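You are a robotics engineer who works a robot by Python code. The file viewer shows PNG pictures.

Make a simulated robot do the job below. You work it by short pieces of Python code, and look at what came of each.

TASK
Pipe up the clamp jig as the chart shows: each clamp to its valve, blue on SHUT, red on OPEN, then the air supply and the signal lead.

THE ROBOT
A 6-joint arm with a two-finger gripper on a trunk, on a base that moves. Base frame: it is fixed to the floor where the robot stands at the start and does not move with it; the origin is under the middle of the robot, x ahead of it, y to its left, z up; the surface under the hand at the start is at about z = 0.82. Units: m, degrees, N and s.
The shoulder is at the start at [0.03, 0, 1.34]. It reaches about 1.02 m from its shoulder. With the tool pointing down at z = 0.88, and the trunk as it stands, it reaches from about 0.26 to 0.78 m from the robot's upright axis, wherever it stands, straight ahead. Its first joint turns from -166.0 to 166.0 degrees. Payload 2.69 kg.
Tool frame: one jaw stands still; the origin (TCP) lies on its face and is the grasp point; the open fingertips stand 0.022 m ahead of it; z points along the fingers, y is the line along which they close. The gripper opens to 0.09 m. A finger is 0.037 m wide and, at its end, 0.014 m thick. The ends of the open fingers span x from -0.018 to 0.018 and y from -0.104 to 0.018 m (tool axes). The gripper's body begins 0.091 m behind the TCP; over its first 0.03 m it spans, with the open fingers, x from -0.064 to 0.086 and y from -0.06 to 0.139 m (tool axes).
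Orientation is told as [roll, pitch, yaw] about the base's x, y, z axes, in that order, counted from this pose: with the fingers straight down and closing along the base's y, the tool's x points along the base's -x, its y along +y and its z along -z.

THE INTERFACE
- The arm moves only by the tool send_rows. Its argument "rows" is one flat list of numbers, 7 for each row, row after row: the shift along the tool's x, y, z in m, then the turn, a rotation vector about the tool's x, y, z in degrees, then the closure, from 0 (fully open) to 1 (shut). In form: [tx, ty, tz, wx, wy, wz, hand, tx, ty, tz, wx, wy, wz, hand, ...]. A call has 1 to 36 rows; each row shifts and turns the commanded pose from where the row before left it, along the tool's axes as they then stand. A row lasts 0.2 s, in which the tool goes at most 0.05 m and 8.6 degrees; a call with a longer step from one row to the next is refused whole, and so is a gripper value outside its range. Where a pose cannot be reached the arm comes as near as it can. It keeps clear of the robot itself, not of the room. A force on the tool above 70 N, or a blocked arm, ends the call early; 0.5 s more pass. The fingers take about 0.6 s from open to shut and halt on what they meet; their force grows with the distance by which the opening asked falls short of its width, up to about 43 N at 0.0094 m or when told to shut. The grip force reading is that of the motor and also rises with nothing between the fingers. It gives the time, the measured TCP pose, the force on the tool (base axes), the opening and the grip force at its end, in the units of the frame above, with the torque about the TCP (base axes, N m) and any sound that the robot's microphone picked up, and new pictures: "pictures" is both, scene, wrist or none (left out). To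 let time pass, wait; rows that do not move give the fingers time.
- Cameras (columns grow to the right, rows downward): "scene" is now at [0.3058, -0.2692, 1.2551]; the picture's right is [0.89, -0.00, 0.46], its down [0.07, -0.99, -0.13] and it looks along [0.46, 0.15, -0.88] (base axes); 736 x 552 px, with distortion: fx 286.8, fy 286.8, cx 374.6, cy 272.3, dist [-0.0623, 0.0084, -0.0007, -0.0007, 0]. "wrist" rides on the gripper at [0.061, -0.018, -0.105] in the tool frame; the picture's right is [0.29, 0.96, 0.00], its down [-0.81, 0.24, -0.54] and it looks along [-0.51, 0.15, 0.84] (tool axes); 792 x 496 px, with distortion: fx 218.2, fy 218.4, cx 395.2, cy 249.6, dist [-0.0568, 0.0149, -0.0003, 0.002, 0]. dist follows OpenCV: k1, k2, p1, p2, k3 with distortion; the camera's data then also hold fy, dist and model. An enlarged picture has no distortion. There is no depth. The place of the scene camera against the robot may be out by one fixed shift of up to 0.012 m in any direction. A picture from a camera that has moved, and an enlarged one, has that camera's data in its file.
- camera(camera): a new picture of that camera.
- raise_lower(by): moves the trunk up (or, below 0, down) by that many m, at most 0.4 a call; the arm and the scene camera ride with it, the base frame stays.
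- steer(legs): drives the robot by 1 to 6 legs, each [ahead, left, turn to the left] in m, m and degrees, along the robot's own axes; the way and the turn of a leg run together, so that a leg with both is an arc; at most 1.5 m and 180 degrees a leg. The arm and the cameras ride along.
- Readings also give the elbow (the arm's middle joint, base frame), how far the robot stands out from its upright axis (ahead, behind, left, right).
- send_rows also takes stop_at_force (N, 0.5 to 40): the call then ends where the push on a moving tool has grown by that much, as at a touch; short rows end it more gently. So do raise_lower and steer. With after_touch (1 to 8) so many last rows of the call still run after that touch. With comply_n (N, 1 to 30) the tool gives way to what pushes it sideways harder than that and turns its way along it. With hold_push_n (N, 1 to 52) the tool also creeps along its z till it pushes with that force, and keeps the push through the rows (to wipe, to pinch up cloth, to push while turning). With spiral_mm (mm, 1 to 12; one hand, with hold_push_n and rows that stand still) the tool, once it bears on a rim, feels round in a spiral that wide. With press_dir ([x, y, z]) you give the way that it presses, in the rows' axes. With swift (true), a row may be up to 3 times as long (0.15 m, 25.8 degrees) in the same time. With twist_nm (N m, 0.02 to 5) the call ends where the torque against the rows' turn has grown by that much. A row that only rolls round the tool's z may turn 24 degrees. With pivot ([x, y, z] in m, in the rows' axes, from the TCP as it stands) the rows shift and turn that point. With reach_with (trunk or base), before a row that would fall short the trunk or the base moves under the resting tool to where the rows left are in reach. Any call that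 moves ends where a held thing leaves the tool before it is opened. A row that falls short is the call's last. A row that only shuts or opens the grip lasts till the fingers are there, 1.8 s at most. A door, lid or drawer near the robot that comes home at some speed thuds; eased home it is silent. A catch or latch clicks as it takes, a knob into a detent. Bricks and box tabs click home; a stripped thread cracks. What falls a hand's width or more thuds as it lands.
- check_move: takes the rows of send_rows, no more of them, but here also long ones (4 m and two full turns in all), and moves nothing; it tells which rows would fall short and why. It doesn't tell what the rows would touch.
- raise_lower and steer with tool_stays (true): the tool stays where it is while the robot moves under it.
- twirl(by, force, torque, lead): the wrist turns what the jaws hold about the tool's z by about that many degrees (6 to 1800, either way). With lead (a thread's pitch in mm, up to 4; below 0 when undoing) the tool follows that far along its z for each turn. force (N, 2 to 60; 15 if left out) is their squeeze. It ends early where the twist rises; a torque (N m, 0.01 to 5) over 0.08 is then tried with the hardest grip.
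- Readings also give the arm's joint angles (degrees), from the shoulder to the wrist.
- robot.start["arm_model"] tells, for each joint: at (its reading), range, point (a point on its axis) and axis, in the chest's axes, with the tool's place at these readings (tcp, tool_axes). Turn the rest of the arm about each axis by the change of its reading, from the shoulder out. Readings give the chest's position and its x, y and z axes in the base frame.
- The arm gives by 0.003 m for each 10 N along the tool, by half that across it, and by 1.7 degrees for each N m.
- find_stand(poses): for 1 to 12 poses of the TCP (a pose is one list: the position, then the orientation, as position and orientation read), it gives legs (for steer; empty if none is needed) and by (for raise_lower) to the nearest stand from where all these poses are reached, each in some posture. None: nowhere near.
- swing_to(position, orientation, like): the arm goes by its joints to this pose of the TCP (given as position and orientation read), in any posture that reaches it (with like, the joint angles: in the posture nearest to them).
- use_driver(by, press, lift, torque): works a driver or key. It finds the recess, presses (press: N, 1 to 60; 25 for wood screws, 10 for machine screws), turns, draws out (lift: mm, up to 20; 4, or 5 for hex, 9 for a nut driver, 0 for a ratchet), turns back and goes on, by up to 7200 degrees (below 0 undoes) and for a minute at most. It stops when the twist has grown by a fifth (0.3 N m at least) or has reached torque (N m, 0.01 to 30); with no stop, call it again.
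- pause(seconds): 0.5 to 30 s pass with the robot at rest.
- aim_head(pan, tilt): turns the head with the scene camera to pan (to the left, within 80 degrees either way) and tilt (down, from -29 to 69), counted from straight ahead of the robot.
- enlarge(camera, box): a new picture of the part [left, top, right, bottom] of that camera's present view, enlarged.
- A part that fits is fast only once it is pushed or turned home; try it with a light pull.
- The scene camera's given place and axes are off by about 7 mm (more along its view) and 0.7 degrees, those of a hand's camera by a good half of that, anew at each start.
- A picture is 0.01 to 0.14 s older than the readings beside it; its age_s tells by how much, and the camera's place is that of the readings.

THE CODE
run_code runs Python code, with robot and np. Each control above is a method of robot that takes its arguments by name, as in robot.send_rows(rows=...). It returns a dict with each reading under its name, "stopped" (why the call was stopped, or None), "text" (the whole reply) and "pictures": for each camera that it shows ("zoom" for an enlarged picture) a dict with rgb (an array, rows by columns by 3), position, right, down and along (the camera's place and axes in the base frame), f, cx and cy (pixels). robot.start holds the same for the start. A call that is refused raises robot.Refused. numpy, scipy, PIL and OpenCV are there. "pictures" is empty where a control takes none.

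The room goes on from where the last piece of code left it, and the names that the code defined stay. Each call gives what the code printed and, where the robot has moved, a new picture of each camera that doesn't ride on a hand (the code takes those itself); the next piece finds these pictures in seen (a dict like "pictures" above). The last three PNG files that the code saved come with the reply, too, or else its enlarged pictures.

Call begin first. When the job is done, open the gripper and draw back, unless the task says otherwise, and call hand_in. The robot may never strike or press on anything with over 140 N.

Request:
begin()

```text
The code runs in /workdir/runs/start0.
clock: 0.0
position: [0.2558, -0.401, 1.1849]
orientation: [0.3, 0.1, 0.0]
force: [-0.1, 0.0, -0.5]
wrist_torque: [-0.01, -0.02, -0.02]
width: 0.09
gripper_force: 0.1
joint angles: [60.5, 23.3, 0.0, 119.0, 0.0, 37.6, -60.5]
elbow: [0.1241, -0.1686, 1.6971]
trunk travel left (down, up): [-0.409, 0.131]
robot x, y, heading: [-0.0026, -0.0018, 0.1]
stands out: [0.335, 0.27, 0.27, 0.508]
chest position: [0.0012, -0.002, 1.3404]
chest axes: [[1.0, 0.0, -0.0015], [0.0, 1.0, 0.002], [0.0015, -0.002, 1.0]]
head pan, tilt: [-27.7, -8.7]
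at 0 s; pictures: scene
```

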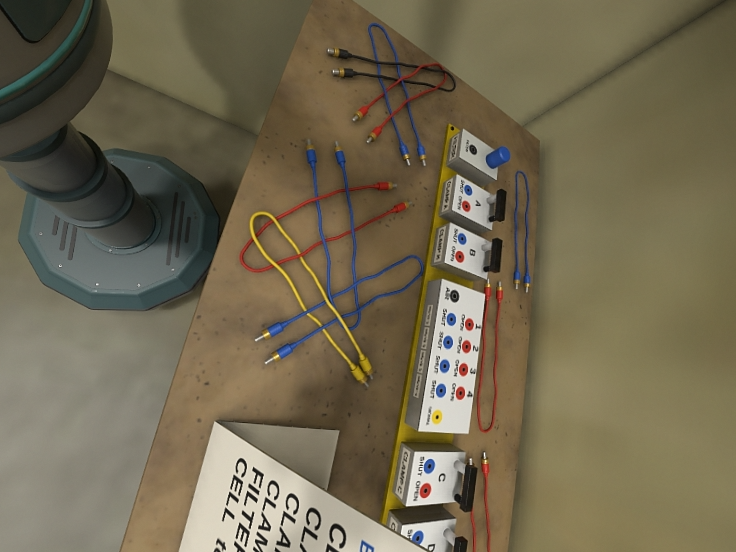

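```python
import json
def show(d, depth=0):
    for k,v in d.items():
        if k=='pictures':
            for c,p in v.items():
                print(' pic',c,{kk:(vv if kk!='rgb' else vv.shape) for kk,vv in p.items()})
        else: print(k,':',v)
show(robot.start)
r=robot.camera(camera='wrist')
show(r)
from PIL import Image
Image.fromarray(r['pictures']['wrist']['rgb']).save('w0.png')
print([m for m in dir(robot) if not m.startswith('_')])
```

```text
stopped : None
text : clock: 0.0
position: [0.2558, -0.401, 1.1849]
orientation: [0.3, 0.1, 0.0]
force: [-0.1, 0.0, -0.5]
wrist_torque: [-0.01, -0.02, -0.02]
width: 0.09
gripper_force: 0.1
joint angles: [60.5, 23.3, 0.0, 119.0, 0.0, 37.6, -60.5]
elbow: [0.1241, -0.1686, 1.6971]
trunk travel left (down, up): [-0.409, 0.131]
robot x, y, heading: [-0.0026, -0.0018, 0.1]
stands out: [0.335, 0.27, 0.27, 0.508]
chest position: [0.0012, -0.002, 1.3404]
chest axes: [[1.0, 0.0, -0.0015], [0.0, 1.0, 0.002], [0.0015, -0.002, 1.0]]
head pan, tilt: [-27.7, -8.7]
clock : 0.0
position : [0.2558, -0.401, 1.1849]
orientation : [0.3, 0.1, 0.0]
force : [-0.1, 0.0, -0.5]
wrist_torque : [-0.01, -0.02, -0.02]
width : 0.09
gripper_force : 0.1
joint angles : [60.5, 23.3, 0.0, 119.0, 0.0, 37.6, -60.5]
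elbow : [0.1241, -0.1686, 1.6971]
trunk travel left (down, up) : [-0.409, 0.131]
robot x, y, heading : [-0.0026, -0.0018, 0.1]
stands out : [0.335, 0.27, 0.27, 0.508]
chest position : [0.0012, -0.002, 1.3404]
chest axes : [[1.0, 0.0, -0.0015], [0.0, 1.0, 0.002], [0.0015, -0.002, 1.0]]
head pan, tilt : [-27.7, -8.7]
 pic scene {'position': array([ 0.3058, -0.2692,  1.2551]), 'right': array([ 8.859e-01, -4.000e-04,  4.639e-01]), 'down': array([ 0.0701, -0.9884, -0.1345]), 'along': array([ 0.4586,  0.1517, -0.8756]), 'f': 286.8, 'cx': 374.6, 'cy': 272.3, 'fy': 286.8, 'dist': array([-0.0623,  0.0084, -0.0007, -0.0007,  0.    ]), 'model': 'radial', 'age_s': 0.141, 'rgb': (552, 736, 3)}
 pic wrist {'position': array([ 0.1954, -0.4194,  1.2913]), 'right': array([-2.877e-01,  9.578e-01, -5.000e-04]), 'down': array([0.8088, 0.2432, 0.5355]), 'along': array([ 0.513 ,  0.1536, -0.8445]), 'f': 218.2, 'cx': 395.2, 'cy': 249.6, 'fy': 218.4, 'dist': array([-0.0568,  0.0149, -0.0003,  0.002 ,  0.    ]), 'model': 'radial', 'age_s': 0.133, 'rgb': (496, 792, 3)}
arm_model : {'at': [60.51, 23.3, 0.0, 119.0, -0.01, 37.62, -60.51], 'range': [[-164.0, 164.0], [-84.0, 118.0], [0.0, 0.0], [2.0, 147.0], [-164.0, 164.0], [-115.0, 115.0], [-172.0, 172.0]], 'point': [[0.0282, 0.0024, -0.1724], [0.0279, 0.0027, 0.0007], [0.0515, -0.0389, 0.1126], [0.1242, -0.1678, 0.3581], [0.1758, -0.259, 0.2877], [0.2527, -0.3949, 0.0867], [0.2529, -0.3951, 0.0167]], 'axis': [[0.0015, -0.002, -1.0], [0.8705, 0.4922, 0.0003], [0.0, 0.0, 0.0], [0.8705, 0.4922, 0.0003], [0.3022, -0.5339, -0.7897], [0.8704, 0.4923, 0.0002], [0.0021, -0.0032, -1.0]], 'slides': [False, False, False, False, False, False, False], 'tcp': [0.2532, -0.3956, -0.1513], 'tool_axes': [[-1.0, -0.0001, -0.0021], [-0.0001, 1.0, -0.0032], [0.0021, -0.0032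, -1.0]]}
stopped : None
text : taken
taken : 
 pic wrist {'position': array([ 0.1954, -0.4194,  1.2913]), 'right': array([-2.877e-01,  9.578e-01, -5.000e-04]), 'down': array([0.8088, 0.2432, 0.5355]), 'along': array([ 0.513 ,  0.1536, -0.8445]), 'f': 218.2, 'cx': 395.2, 'cy': 249.6, 'fy': 218.4, 'dist': array([-0.0568,  0.0149, -0.0003,  0.002 ,  0.    ]), 'model': 'radial', 'age_s': 0.133, 'rgb': (496, 792, 3)}
['Refused', 'start']
at 0 s; pictures: w0.png
```

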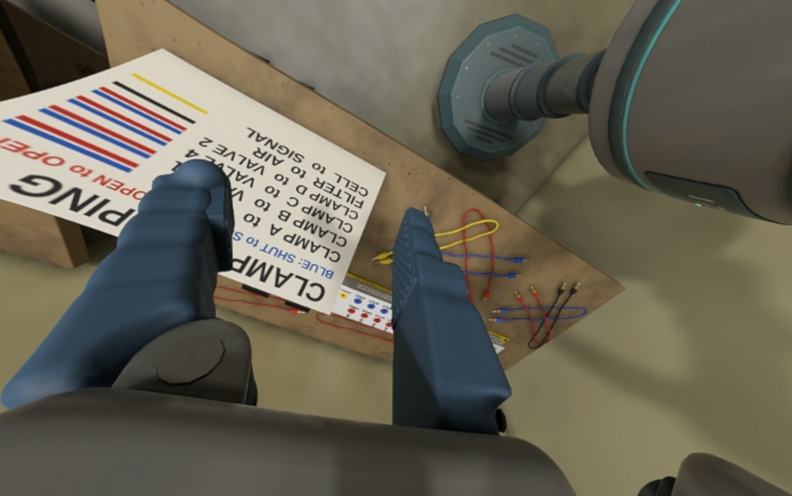

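```python
def save(p,name):
    Image.fromarray(p['rgb']).save(name)
def info(r):
    print({k:r.get(k) for k in ['clock','position','orientation','force','width','gripper_force','stopped']})
r=robot.enlarge(camera='scene',box=[360,100,560,300]); save(r['pictures']['zoom'],'z1.png'); show(r)
r=robot.enlarge(camera='scene',box=[360,280,560,552]); save(r['pictures']['zoom'],'z2.png')
r=robot.enlarge(camera='wrist',box=[0,30,400,330]); save(r['pictures']['zoom'],'z3.png')
```

```text
stopped : None
text : 2.63 times; it has an f, cx and cy of its own
2.63 times; it has an f, cx and cy of its own : 
 pic zoom {'position': array([ 0.3058, -0.2692,  1.2551]), 'right': array([ 8.859e-01, -4.000e-04,  4.639e-01]), 'down': array([ 0.0701, -0.9884, -0.1345]), 'along': array([ 0.4586,  0.1517, -0.8756]), 'f': 754.6, 'cx': 131.3, 'cy': 475.2, 'age_s': 0.141, 'rgb': (550, 736, 3)}
at 0 s; pictures: z1.png, z2.png, z3.png
```

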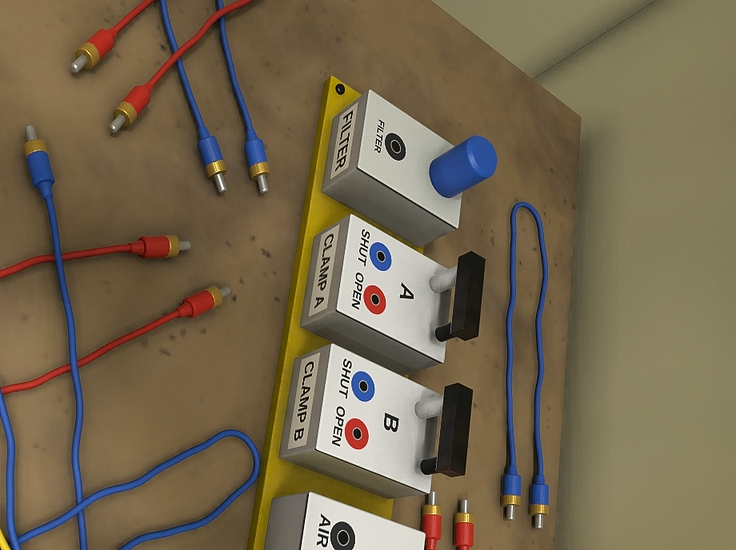

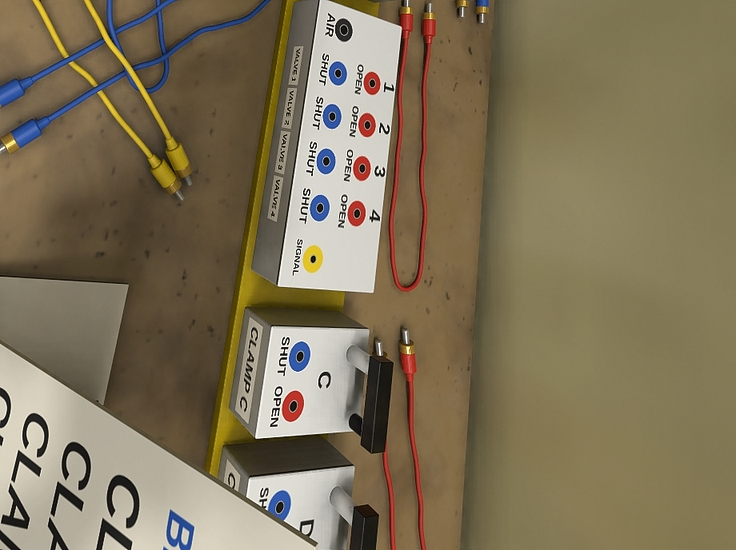

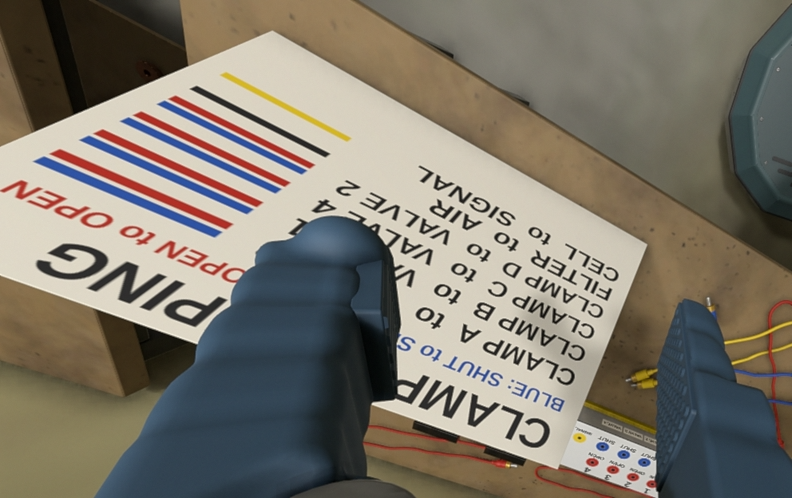

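```python
r=robot.aim_head(pan=-45,tilt=-8.7); show(r); save(r['pictures']['scene'],'s1.png')
r=robot.aim_head(pan=-27.7,tilt=10); show(r); save(r['pictures']['scene'],'s2.png')
```

```text
stopped : None
text : clock: 1.2
position: [0.256, -0.4012, 1.1845]
orientation: [0.3, 0.1, 0.0]
force: [0.2, 0.6, -0.3]
wrist_torque: [-0.03, -0.03, 0.0]
width: 0.09
gripper_force: 0.1
joint angles: [60.5, 23.4, 0.0, 118.9, 0.0, 37.7, -60.5]
elbow: [0.1253, -0.1732, 1.6962]
trunk travel left (down, up): [-0.409, 0.131]
robot x, y, heading: [-0.0026, -0.0018, 0.1]
stands out: [0.347, 0.27, 0.27, 0.508]
chest position: [0.0012, -0.002, 1.3404]
chest axes: [[1.0, 0.0, -0.0015], [0.0, 1.0, 0.002], [0.0015, -0.002, 1.0]]
head pan, tilt: [-45.0, -8.7]
clock : 1.2
position : [0.256, -0.4012, 1.1845]
orientation : [0.3, 0.1, 0.0]
force : [0.2, 0.6, -0.3]
wrist_torque : [-0.03, -0.03, 0.0]
width : 0.09
gripper_force : 0.1
joint angles : [60.5, 23.4, 0.0, 118.9, 0.0, 37.7, -60.5]
elbow : [0.1253, -0.1732, 1.6962]
trunk travel left (down, up) : [-0.409, 0.131]
robot x, y, heading : [-0.0026, -0.0018, 0.1]
stands out : [0.347, 0.27, 0.27, 0.508]
chest position : [0.0012, -0.002, 1.3404]
chest axes : [[1.0, 0.0, -0.0015], [0.0, 1.0, 0.002], [0.0015, -0.002, 1.0]]
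head pan, tilt : [-45.0, -8.7]
 pic scene {'position': array([ 0.3317, -0.2695,  1.2736]), 'right': array([ 0.7081, -0.0013,  0.7061]), 'down': array([ 0.1066, -0.9883, -0.1087]), 'along': array([ 0.6981,  0.1522, -0.6997]), 'f': 286.8, 'cx': 374.6, 'cy': 272.3, 'fy': 286.8, 'dist': array([-0.0623,  0.0084, -0.0007, -0.0007,  0.    ]), 'model': 'radial', 'age_s': 0.137, 'rgb': (552, 736, 3)}
stopped : None
text : clock: 2.4
position: [0.256, -0.4012, 1.1845]
orientation: [0.3, 0.1, 0.0]
force: [0.8, 0.6, 0.4]
wrist_torque: [0.01, 0.0, -0.02]
width: 0.09
gripper_force: 0.1
joint angles: [60.5, 23.4, 0.0, 118.9, 0.0, 37.7, -60.5]
elbow: [0.1253, -0.1732, 1.6962]
trunk travel left (down, up): [-0.409, 0.131]
robot x, y, heading: [-0.0026, -0.0018, 0.1]
stands out: [0.336, 0.27, 0.27, 0.508]
chest position: [0.0012, -0.002, 1.3404]
chest axes: [[1.0, 0.0, -0.0015], [0.0, 1.0, 0.002], [0.0015, -0.002, 1.0]]
head pan, tilt: [-27.8, 10.0]
clock : 2.4
position : [0.256, -0.4012, 1.1845]
orientation : [0.3, 0.1, 0.0]
force : [0.8, 0.6, 0.4]
wrist_torque : [0.01, 0.0, -0.02]
width : 0.09
gripper_force : 0.1
joint angles : [60.5, 23.4, 0.0, 118.9, 0.0, 37.7, -60.5]
elbow : [0.1253, -0.1732, 1.6962]
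trunk travel left (down, up) : [-0.409, 0.131]
robot x, y, heading : [-0.0026, -0.0018, 0.1]
stands out : [0.336, 0.27, 0.27, 0.508]
chest position : [0.0012, -0.002, 1.3404]
chest axes : [[1.0, 0.0, -0.0015], [0.0, 1.0, 0.002], [0.0015, -0.002, 1.0]]
head pan, tilt : [-27.8, 10.0]
 pic scene {'position': array([ 0.3098, -0.3053,  1.248 ]), 'right': array([ 8.859e-01, -8.000e-04,  4.638e-01]), 'down': array([-0.0804, -0.9851,  0.1519]), 'along': array([ 0.4568, -0.1718, -0.8728]), 'f': 286.8, 'cx': 374.6, 'cy': 272.3, 'fy': 286.8, 'dist': array([-0.0623,  0.0084, -0.0007, -0.0007,  0.    ]), 'model': 'radial', 'age_s': 0.12, 'rgb': (552, 736, 3)}
at 2 s; pictures: scene, s1.png, s2.png
```

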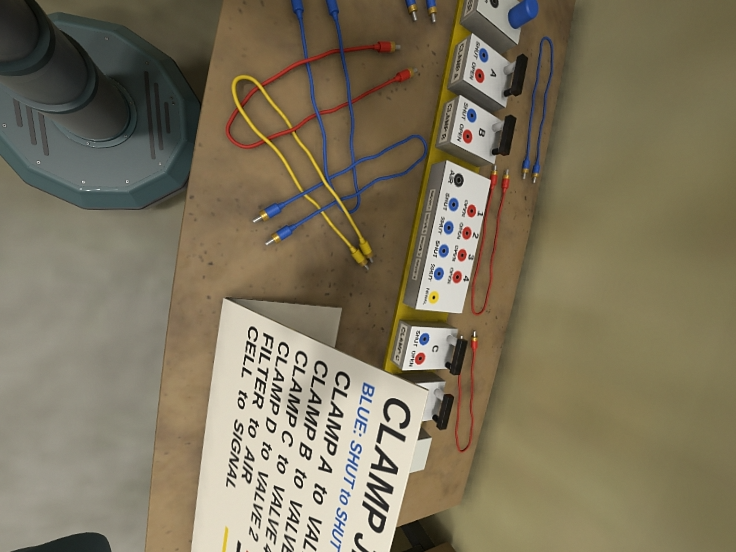

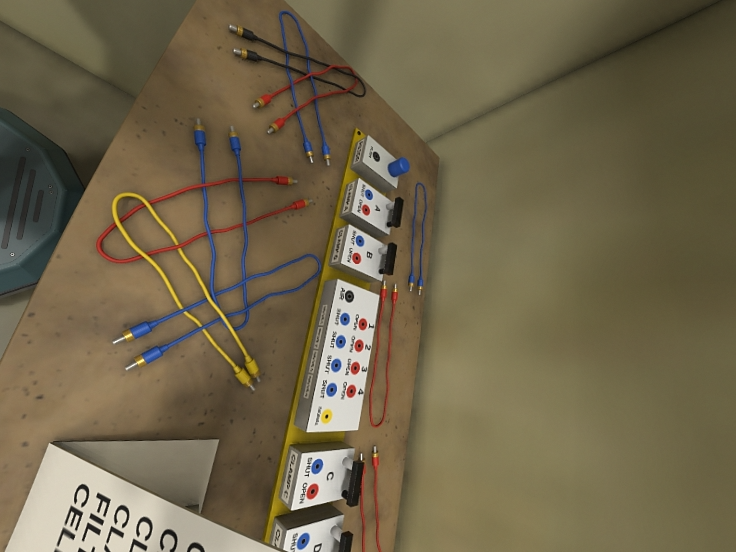

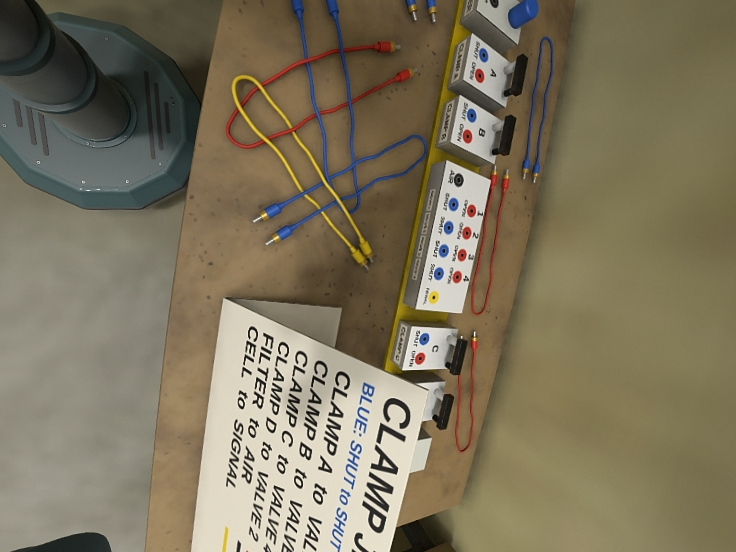

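```python
r=robot.aim_head(pan=-15,tilt=45); save(r['pictures']['scene'],'s1.png'); P1=r['pictures']['scene']; print(P1['position'],P1['along'])
r=robot.aim_head(pan=-27,tilt=25); save(r['pictures']['scene'],'s2.png'); P2=r['pictures']['scene']; print(P2['position'],P2['along'])
```

```text
[ 0.2821 -0.3708  1.2554] [ 0.1824 -0.7041 -0.6863]
[ 0.3073 -0.3345  1.2494] [ 0.4094 -0.4197 -0.8101]
at 5 s; pictures: scene, s1.png, s2.png
```

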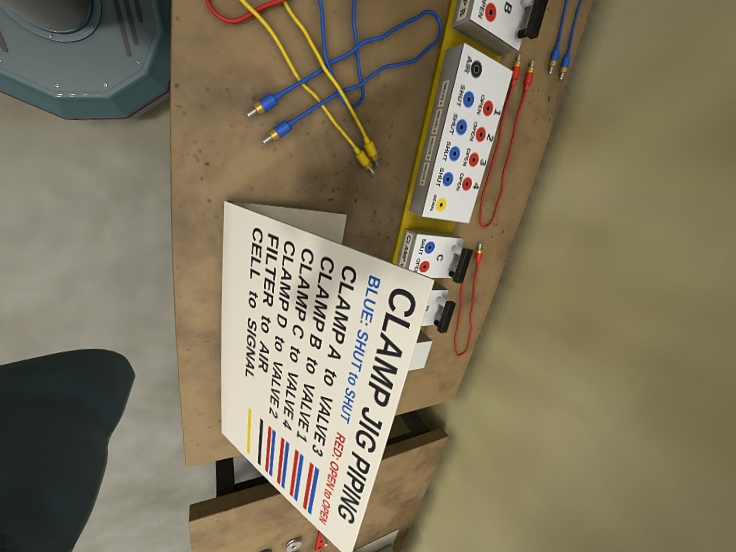

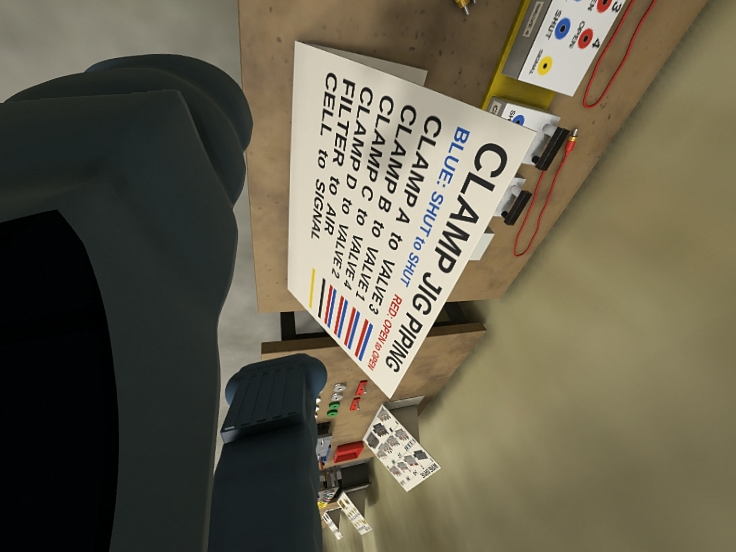

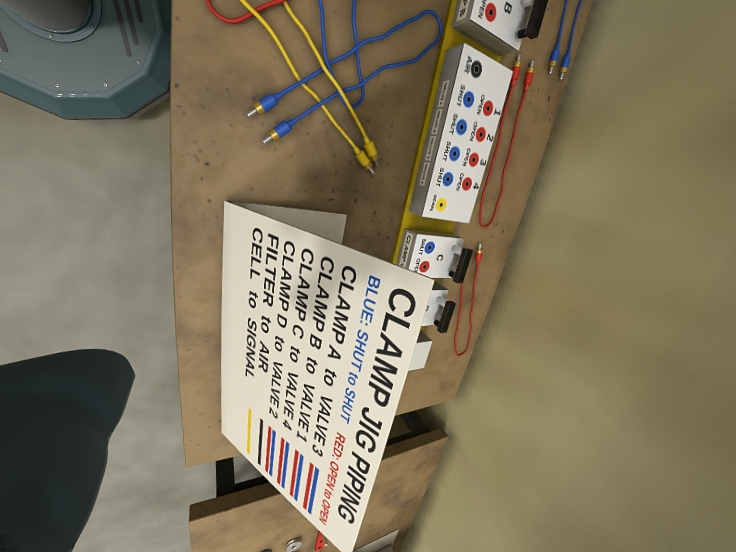

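```python
import cv2, time
from scipy.spatial.transform import Rotation as Rot
np.set_printoptions(precision=4,suppress=True,linewidth=160)
def Kof(p): return np.array([[p['f'],0,p['cx']],[0,p.get('fy',p['f']),p['cy']],[0,0,1.]])
def Dof(p): return np.array(p.get('dist',np.zeros(5)),float)
def Rcam(p):
    M=np.array([p['right'],p['down'],p['along']],float).T
    u,s,vt=np.linalg.svd(M); return u@vt
def ray(p,uv):
    uv=np.array(uv,float).reshape(-1,1,2)
    n=cv2.undistortPointsIter(uv,Kof(p),Dof(p),None,None,(3,50,1e-9)).reshape(-1,2)
    d=np.c_[n,np.ones(len(n))]@Rcam(p).T
    d/=np.linalg.norm(d,axis=1)[:,None]
    return d[0] if len(d)==1 else d
def onz(p,uv,z):
    d=ray(p,uv); o=np.array(p['position'])
    if d.ndim==1: return o+d*(z-o[2])/d[2]
    return o+d*((z-o[2])/d[:,2])[:,None]
def proj(p,X):
    X=np.array(X,float); sh=X.shape[:-1]
    c=(X.reshape(-1,3)-p['position'])@Rcam(p)
    z=np.where(c[:,2]>1e-4,c[:,2],np.nan)
    x=c[:,0]/z;y=c[:,1]/z;k1,k2,p1,p2,k3=Dof(p)
    r2=x*x+y*y; f=1+k1*r2+k2*r2**2+k3*r2**3
    xd=x*f+2*p1*x*y+p2*(r2+2*x*x); yd=y*f+p1*(r2+2*y*y)+2*p2*x*y
    K=Kof(p)
    return np.c_[K[0,0]*xd+K[0,2],K[1,1]*yd+K[1,2]].reshape(sh+(2,))
def tri(obs):
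    A=np.zeros((3,3));b=np.zeros(3)
    for p,uv in obs:
        d=ray(p,uv);M=np.eye(3)-np.outer(d,d);A+=M;b+=M@p['position']
    X=np.linalg.solve(A,b)
    return X,[np.round(proj(p,X)-uv,1) for p,uv in obs]
def ortho(p,z,xr,yr,res=0.001,grid=0.05):
    xs=np.arange(xr[1],xr[0],-res);ys=np.arange(yr[1],yr[0],-res)
    Y,X=np.meshgrid(ys,xs)
    uv=np.nan_to_num(proj(p,np.dstack([X,Y,np.full_like(X,z)])),nan=-10).astype(np.float32)
    im=cv2.remap(p['rgb'],uv[...,0],uv[...,1],cv2.INTER_CUBIC)
    if grid:
        for x in np.arange(np.ceil(xr[0]/grid)*grid,xr[1],grid):
            r=int(round((xr[1]-x)/res)); cv2.line(im,(0,r),(12,r),(255,255,255),1); cv2.putText(im,'%.2f'%x,(14,r+4),0,0.4,(255,255,255),1)
            for y in np.arange(np.ceil(yr[0]/grid)*grid,yr[1],grid):
                c=int(round((yr[1]-y)/res)); cv2.drawMarker(im,(c,r),(0,255,0),cv2.MARKER_CROSS,5,1)
        for y in np.arange(np.ceil(yr[0]/grid)*grid,yr[1],grid):
            c=int(round((yr[1]-y)/res)); cv2.line(im,(c,0),(c,8),(255,255,255),1); cv2.putText(im,'%.2f'%y,(c-16,20),0,0.4,(255,255,255),1)
    return im
def sv(im,name): Image.fromarray(im).save(name)
S0=robot.start['pictures']['scene']; W0=robot.start['pictures']['wrist']
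print('chart TL',tri([(P1,(533,137)),(P2,(433,280))]))
print('chart TR',tri([(P1,(391,397)),(P2,(341,552))]))
print('chart BL',tri([(P1,(296,41)),(P2,(225,202)),(S0,(216,421)),(W0,(386,173))]))
print('chart BR',tri([(P1,(289,287)),(P2,(222,433)),(W0,(163,48))]))
print('chart back foot',tri([(P1,(428,71)),(P2,(346,214)),(S0,(339,431))]))
print('signal',tri([(P1,(545,65)),(P2,(441,204)),(S0,(437,416)),(W0,(343,295))]))
sv(ortho(S0,0.82,(0.1,0.8),(-0.6,0.5)),'o1.png')
```

```text
chart TL (array([ 0.4542, -0.4457,  1.0727]), [array([-0.4, -0.3]), array([0.4, 0.2])])
chart TR (array([ 0.3382, -0.7355,  1.1154]), [array([-2.1, -4.9]), array([3.1, 6.3])])
chart BL (array([ 0.3019, -0.4058,  0.8233]), [array([0.7, 0.5]), array([ 0.9, -0.4]), array([0. , 1.2]), array([ 0.9, -0.7])])
chart BR (array([ 0.2107, -0.8186,  0.8195]), [array([-0.2,  1.6]), array([ 1.3, -0.5]), array([ 2.6, -0. ])])
chart back foot (array([ 0.4706, -0.442 ,  0.8264]), [array([-0.8, -0.7]), array([0.2, 0.6]), array([ 0.6, -0. ])])
signal (array([ 0.6262, -0.4325,  0.8681]), [array([-0.4,  1. ]), array([0.3, 0.5]), array([1.2, 0.1]), array([ 1. , -0.7])])
at 5 s; pictures: o1.png
```

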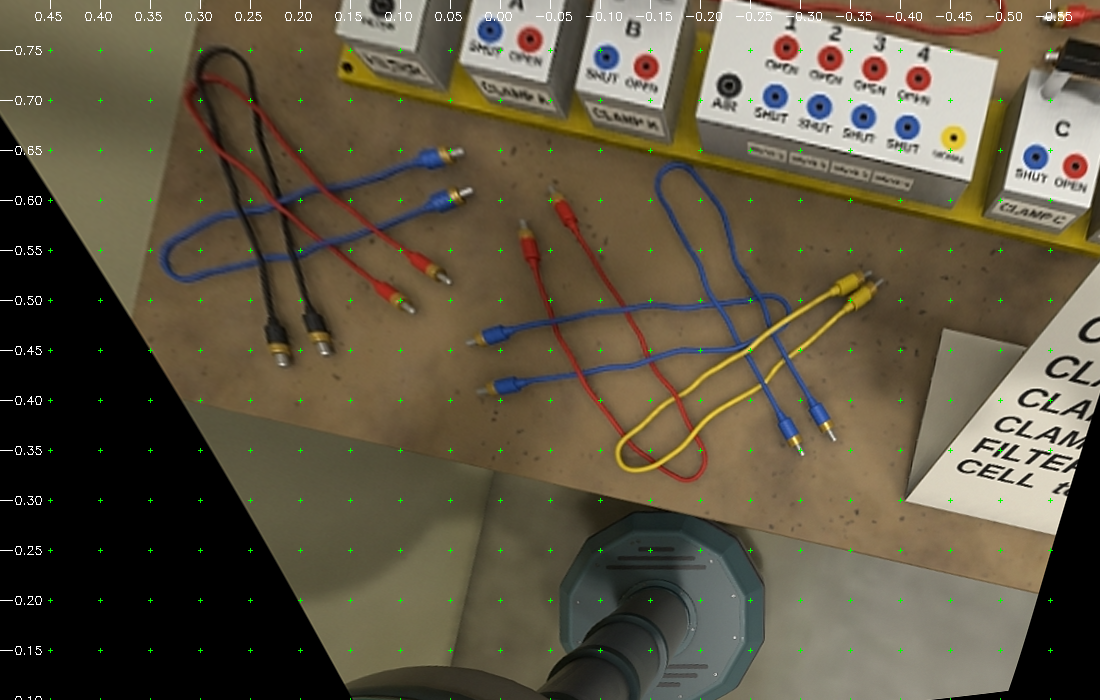

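```python
R0=np.diag([-1.,1,-1])
def o2R(o): return Rot.from_euler('xyz',o,degrees=True).as_matrix()@R0
def R2o(R): return Rot.from_matrix(R@R0).as_euler('xyz',degrees=True)
ST={'r':robot.start,'g':0.0}
def upd(r):
    if 'position' in r: ST['r']=r
    return r
def cur():
    r=ST['r']; return np.array(r['position'],float),o2R(r['orientation'])
def seg(p0,Ra,p1,Rb,g,step=0.03,ang=6.0,nmin=1):
    rv=Rot.from_matrix(Ra.T@Rb).as_rotvec()
    n=int(max(nmin,np.ceil(np.linalg.norm(p1-p0)/step),np.ceil(np.degrees(np.linalg.norm(rv))/ang)))
    rows=[]
    for i in range(n):
        Ri=Ra@Rot.from_rotvec(rv*i/n).as_matrix()
        rows.append(list(Ri.T@((p1-p0)/n))+list(np.degrees(rv)/n)+[g])
    return rows
def flat(rows): return [float(x) for r in rows for x in r]
def chk(way):
    p,R=cur(); rows=[]
    for q,Q in way:
        q=np.array(q,float); rows+=seg(p,R,q,Q,ST['g'],step=0.06,ang=15); p,R=q,Q
    return robot.check_move(rows=flat(rows))['text']
upd(robot.aim_head(pan=-27.7,tilt=-8.7))
print(chk([((0.5,-0.35,1.19),R0),((0.5,0,1.15),R0)]))
print(chk([((0.45,0,1.18),R0)]))
```

```text
every row is in reach
every row is in reach
at 6 s; pictures: scene
```

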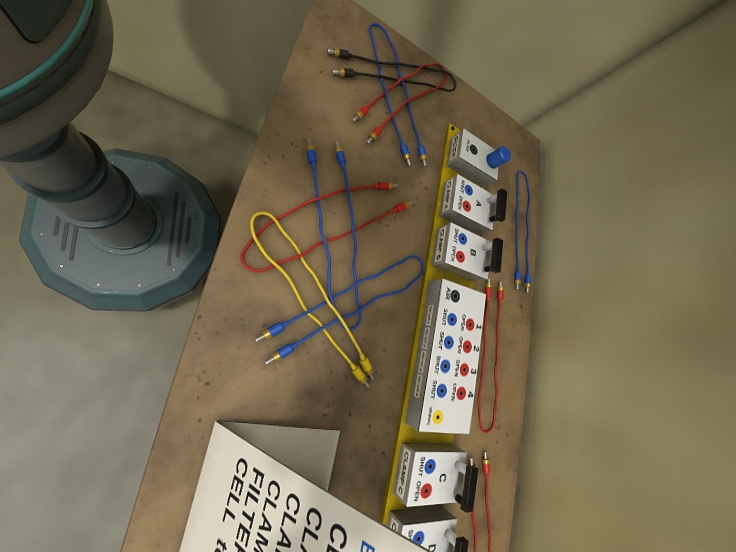

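```python
def brief(r):
    t=r['text'].split('\n')
    skip=('elbow','trunk travel','robot x','stands out','chest','head pan')
    print(' | '.join(x for x in t if not x.startswith(skip)))
def send(rows,quiet=False,**kw):
    r=None
    for i in range(0,len(rows),36):
        r=upd(robot.send_rows(rows=flat(rows[i:i+36]),**kw))
        if r['stopped']: break
    ST['g']=rows[-1][6]
    if not quiet or r['stopped']: brief(r)
    return r
def go(p1,R1=None,g=None,step=0.03,ang=6.0,quiet=False,**kw):
    p,R=cur(); 
    if R1 is None: R1=R
    if g is None: g=ST['g']
    return send(seg(p,R,np.array(p1,float),R1,g,step,ang),quiet=quiet,**kw)
def cam(c,name=None):
    p=robot.camera(camera=c)['pictures'][c]
    if name: save(p,name)
    return p
def zoom(c,box,name=None):
    p=robot.enlarge(camera=c,box=[int(round(b)) for b in box])['pictures']['zoom']
    if name: save(p,name)
    return p
go((0.48,-0.45,1.19),R0)
W1=cam('wrist','w1.png')
r=upd(robot.aim_head(pan=-70,tilt=35))
```

```text
clock: 9.1 | position: [0.4799, -0.4474, 1.1914] | orientation: [-0.3, 0.1, 0.0] | force: [1.1, 0.2, -0.5] | wrist_torque: [0.01, 0.01, 0.0] | width: 0.09 | gripper_force: 0.1 | joint angles: [44.8, 42.0, 0.0, 83.2, -0.2, 54.4, -44.7] | joints allow a turn about the tool's z of: [210.0, -120.0]
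at 11 s; pictures: scene, w1.png
```

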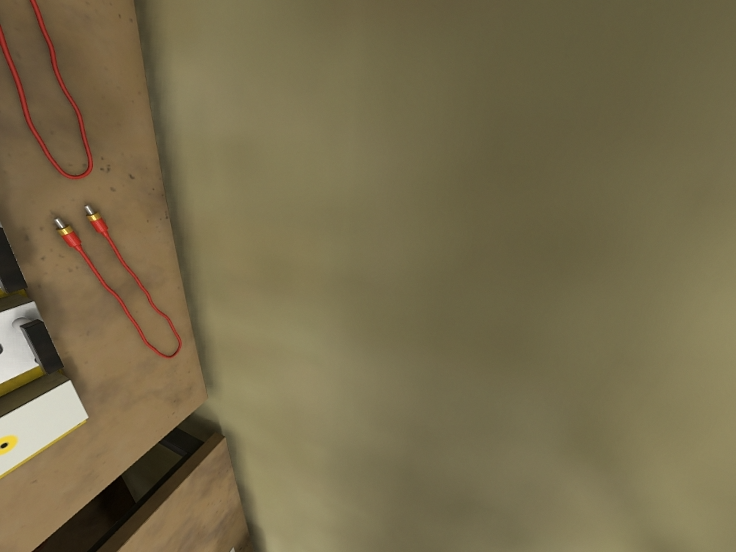

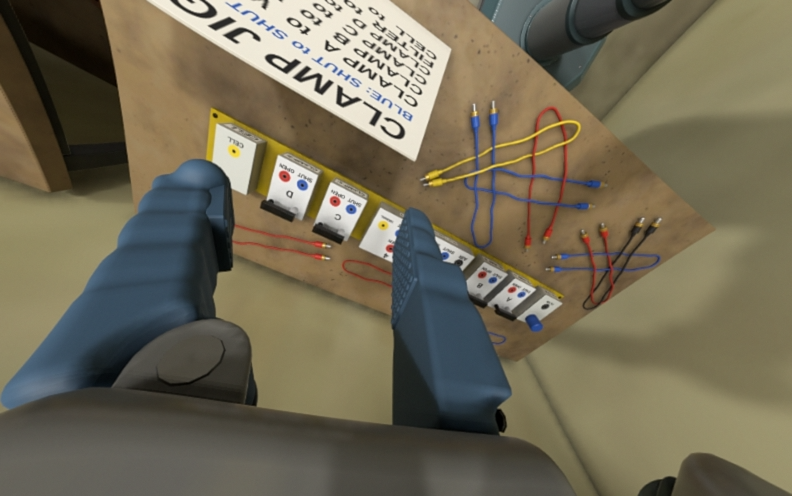

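```python
p=seen['scene']; print({k:v for k,v in p.items() if k!='rgb'})
print(r['text'])
pp,R=cur(); print('in tool',R.T@(p['position']-pp), R.T@p['along'])
r=upd(robot.aim_head(pan=0,tilt=0)); p=r['pictures']['scene']; print('in tool',R.T@(p['position']-pp), R.T@Rcam(p))
```

```text
{'position': array([ 0.579 , -0.4001,  1.3175]), 'right': array([0.3424, 0.0039, 0.9395]), 'down': array([-0.5397, -0.8177,  0.2001]), 'along': array([ 0.769 , -0.5756, -0.2779]), 'f': 286.8, 'cx': 374.6, 'cy': 272.3, 'fy': 286.8, 'dist': array([-0.0623,  0.0084, -0.0007, -0.0007,  0.    ]), 'model': 'radial', 'age_s': 0.112}
clock: 10.6
position: [0.4799, -0.4476, 1.1913]
orientation: [-0.2, 0.1, 0.0]
force: [0.5, -0.2, 0.3]
wrist_torque: [-0.01, 0.02, -0.02]
width: 0.09
gripper_force: 0.1
joint angles: [44.8, 42.0, 0.0, 83.2, -0.2, 54.4, -44.7]
elbow: [0.2441, -0.2152, 1.6159]
trunk travel left (down, up): [-0.409, 0.131]
robot x, y, heading: [-0.0026, -0.0018, 0.1]
stands out: [0.578, 0.27, 0.27, 0.555]
chest position: [0.0046, -0.0021, 1.3391]
chest axes: [[1.0, 0.0, -0.0028], [0.0, 1.0, 0.0023], [0.0028, -0.0023, 1.0]]
head pan, tilt: [-69.9, 35.0]
in tool [-0.0989  0.0471 -0.1265] [-0.7695 -0.5746  0.2786]
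in tool [-0.0011  0.1148 -0.052 ] [[-1.      0.0002 -0.0039]
 [-0.0002 -1.     -0.0007]
 [-0.0039 -0.0007  1.    ]]
at 12 s; pictures: scene
```

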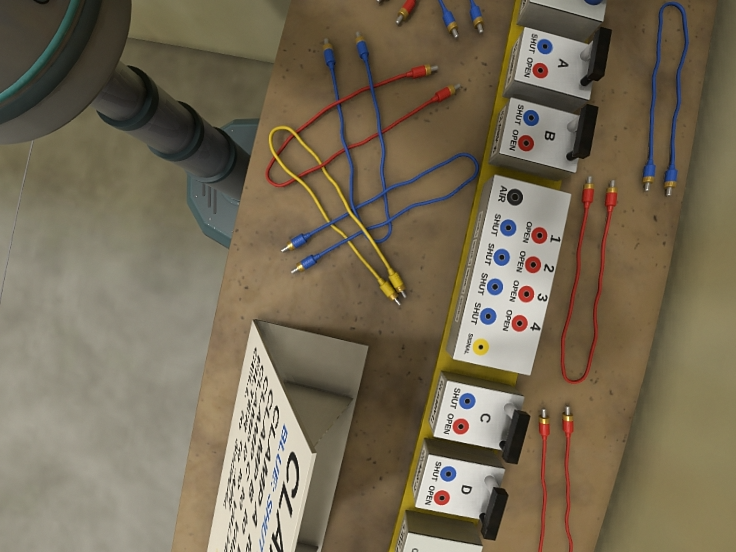

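```python
SC_top1=r['pictures']['scene']
print(r['stands out'],r['position'])
W2=cam('wrist','w1.png')
r=upd(robot.aim_head(pan=30,tilt=40)); Pa=r['pictures']['scene']; save(Pa,'s1.png'); print(r['stands out'],r['head pan, tilt'])
W3=cam('wrist','w2.png')
r=upd(robot.aim_head(pan=0,tilt=35)); Pb=r['pictures']['scene']; print(r['stands out'],r['head pan, tilt'])
```

```text
[0.542, 0.27, 0.27, 0.555] [0.4799, -0.4476, 1.1913]
[0.542, 0.27, 0.27, 0.555] [30.0, 40.0]
[0.542, 0.27, 0.27, 0.555] [0.1, 35.0]
at 15 s; pictures: scene, w1.png, s1.png, w2.png
```

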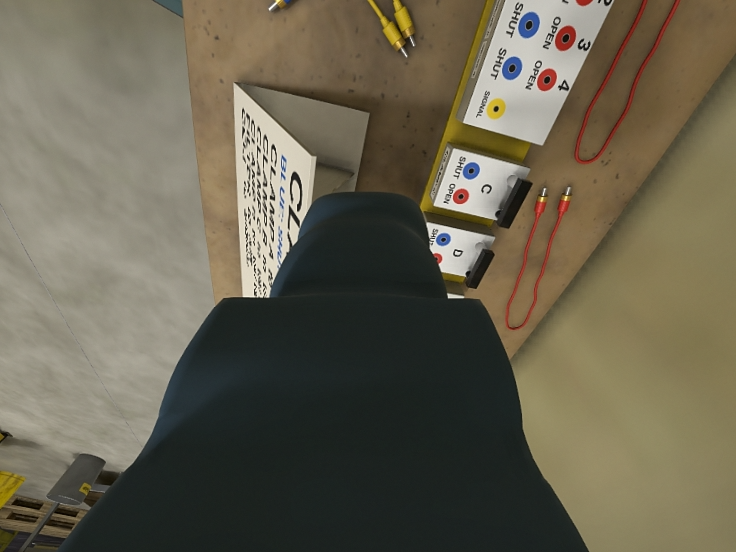

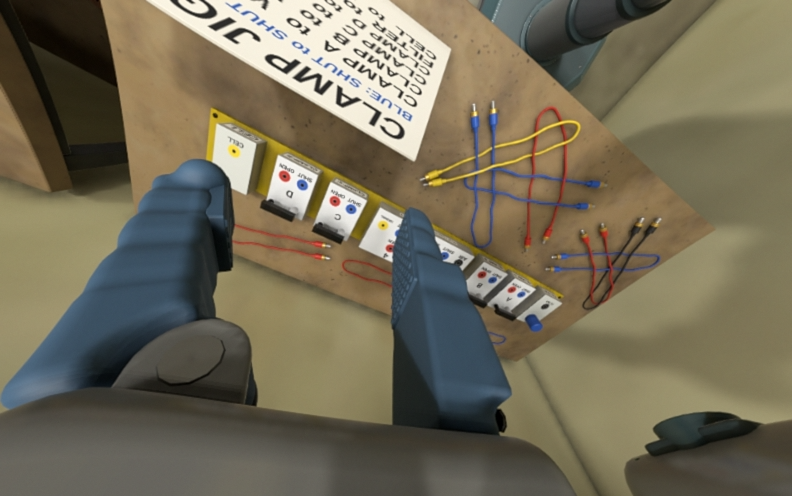

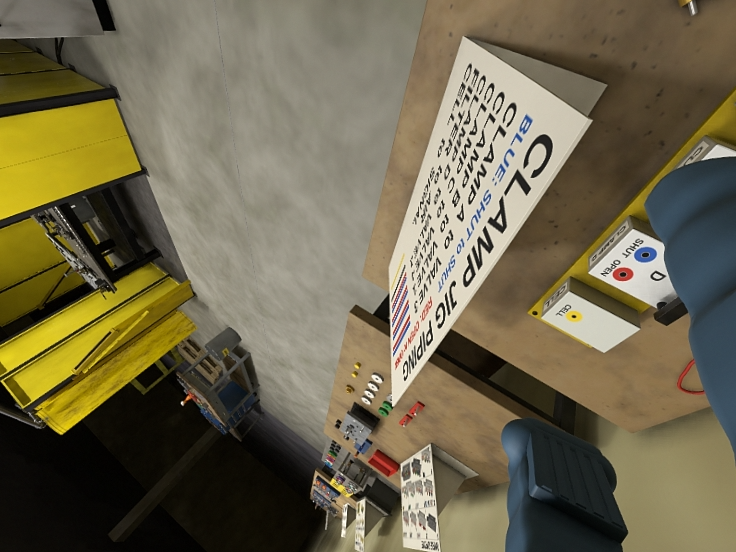

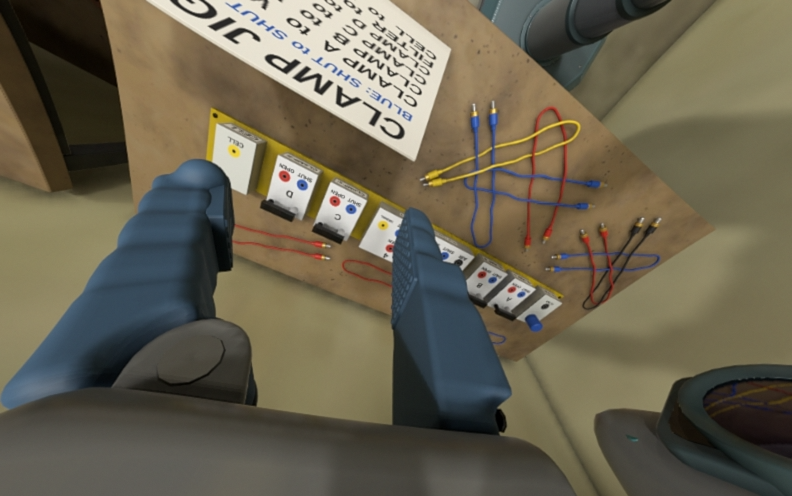

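```python
def grip(g,n=1,quiet=False):
    return send([[0,0,0,0,0,0,g]]*n,quiet=quiet)
r=upd(robot.aim_head(pan=25,tilt=40))
ims=[]
for g in (0.5,0.8,1.0):
    grip(g,2)
    a=zoom('wrist',[200,120,560,345]); b=cam('scene')
    ims.append(np.hstack([cv2.resize(a['rgb'],(640,400)),cv2.resize(b['rgb'],(533,400))]))
sv(np.vstack(ims),'g.png')
```

```text
clock: 18.1 | position: [0.4801, -0.4473, 1.1914] | orientation: [-0.1, 0.0, -0.1] | force: [0.0, 0.7, -0.1] | mean force: [-0.04, -0.03, -0.04] | wrist_torque: [0.03, 0.0, 0.03] | width: 0.0442 | gripper_force: 0.0 | joint angles: [44.8, 41.9, 0.0, 83.2, -0.2, 54.7, -44.7] | joints allow a turn about the tool's z of: [210.0, -120.0]
clock: 19.1 | position: [0.4804, -0.4476, 1.1919] | orientation: [-0.1, 0.1, -0.1] | force: [-0.2, 0.2, -0.7] | mean force: [-0.32, 0.04, 0.07] | wrist_torque: [-0.01, -0.01, -0.02] | width: 0.0173 | gripper_force: 0.0 | joint angles: [44.8, 42.0, 0.0, 83.0, -0.2, 54.9, -44.7] | joints allow a turn about the tool's z of: [210.0, -120.0]
clock: 19.9 | position: [0.4806, -0.448, 1.1924] | orientation: [-0.5, 0.2, 0.0] | force: [0.0, 0.3, -0.4] | mean force: [-0.07, -0.23, 0.12] | wrist_torque: [-0.01, -0.01, 0.0] | width: 0.0001 | gripper_force: 32.9 | joint angles: [44.7, 41.9, 0.0, 83.3, -0.6, 54.5, -44.3] | joints allow a turn about the tool's z of: [210.0, -120.0]
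at 20 s; pictures: scene, g.png
```

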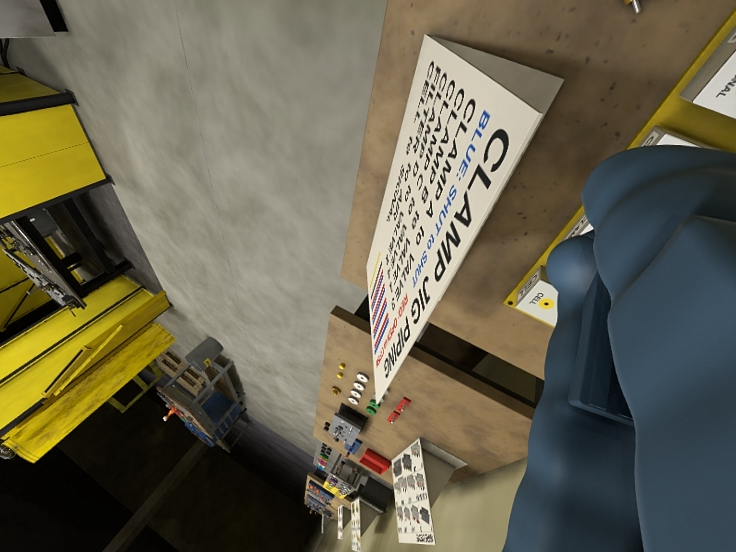

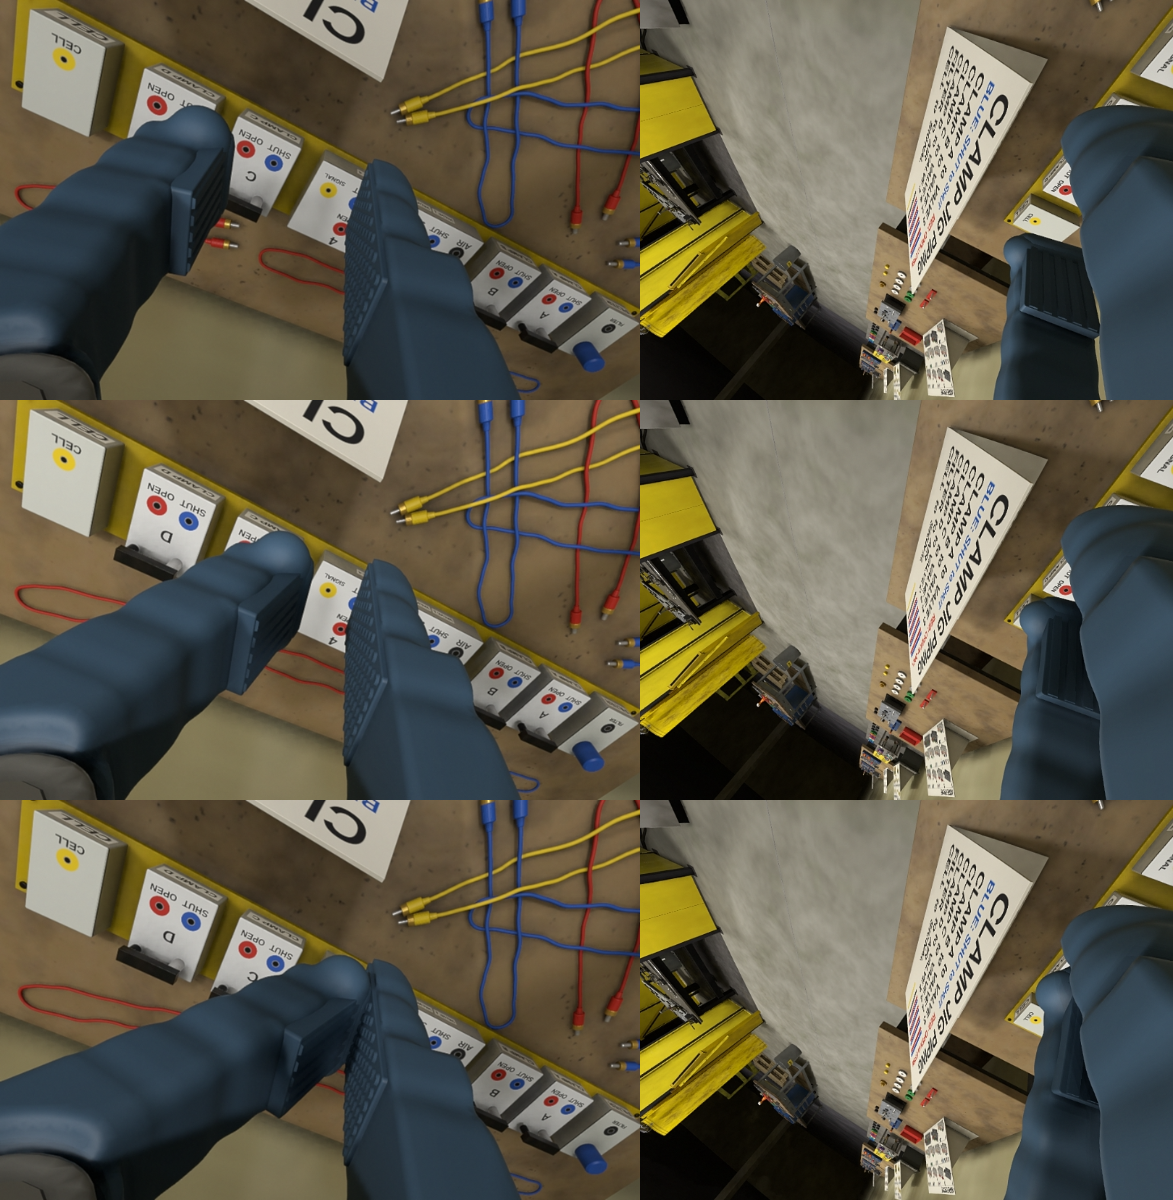

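```python
grip(0.6,1,quiet=True)
r=upd(robot.aim_head(pan=0,tilt=0))
go((0.56,-0.40,1.05),R0)
S=cam('scene','s1.png')
def zoom_at(c,X,half,name=None,p=None):
    if p is None: p=cam(c)
    u,v=proj(p,X); H,W=p['rgb'].shape[:2]
    hx=half; hy=half*H/W
    u=np.clip(u,hx,W-hx); v=np.clip(v,hy,H-hy)
    return zoom(c,[u-hx,v-hy,u+hx,v+hy],name)
Za=zoom_at('scene',(0.66,-0.30,0.868),62,'z1.png',S)
Zb=zoom_at('scene',(0.52,-0.35,0.828),62,'z2.png',S)
```

```text
clock: 24.1 | position: [0.5604, -0.3989, 1.05] | orientation: [-0.2, 0.4, -0.1] | force: [-0.4, -0.6, -0.2] | wrist_torque: [0.01, 0.0, 0.03] | width: 0.0362 | gripper_force: 0.0 | joint angles: [36.8, 57.4, 0.0, 76.9, -0.5, 45.6, -36.5] | joints allow a turn about the tool's z of: [210.0, -130.0]
at 24 s; pictures: scene, s1.png, z1.png, z2.png
```

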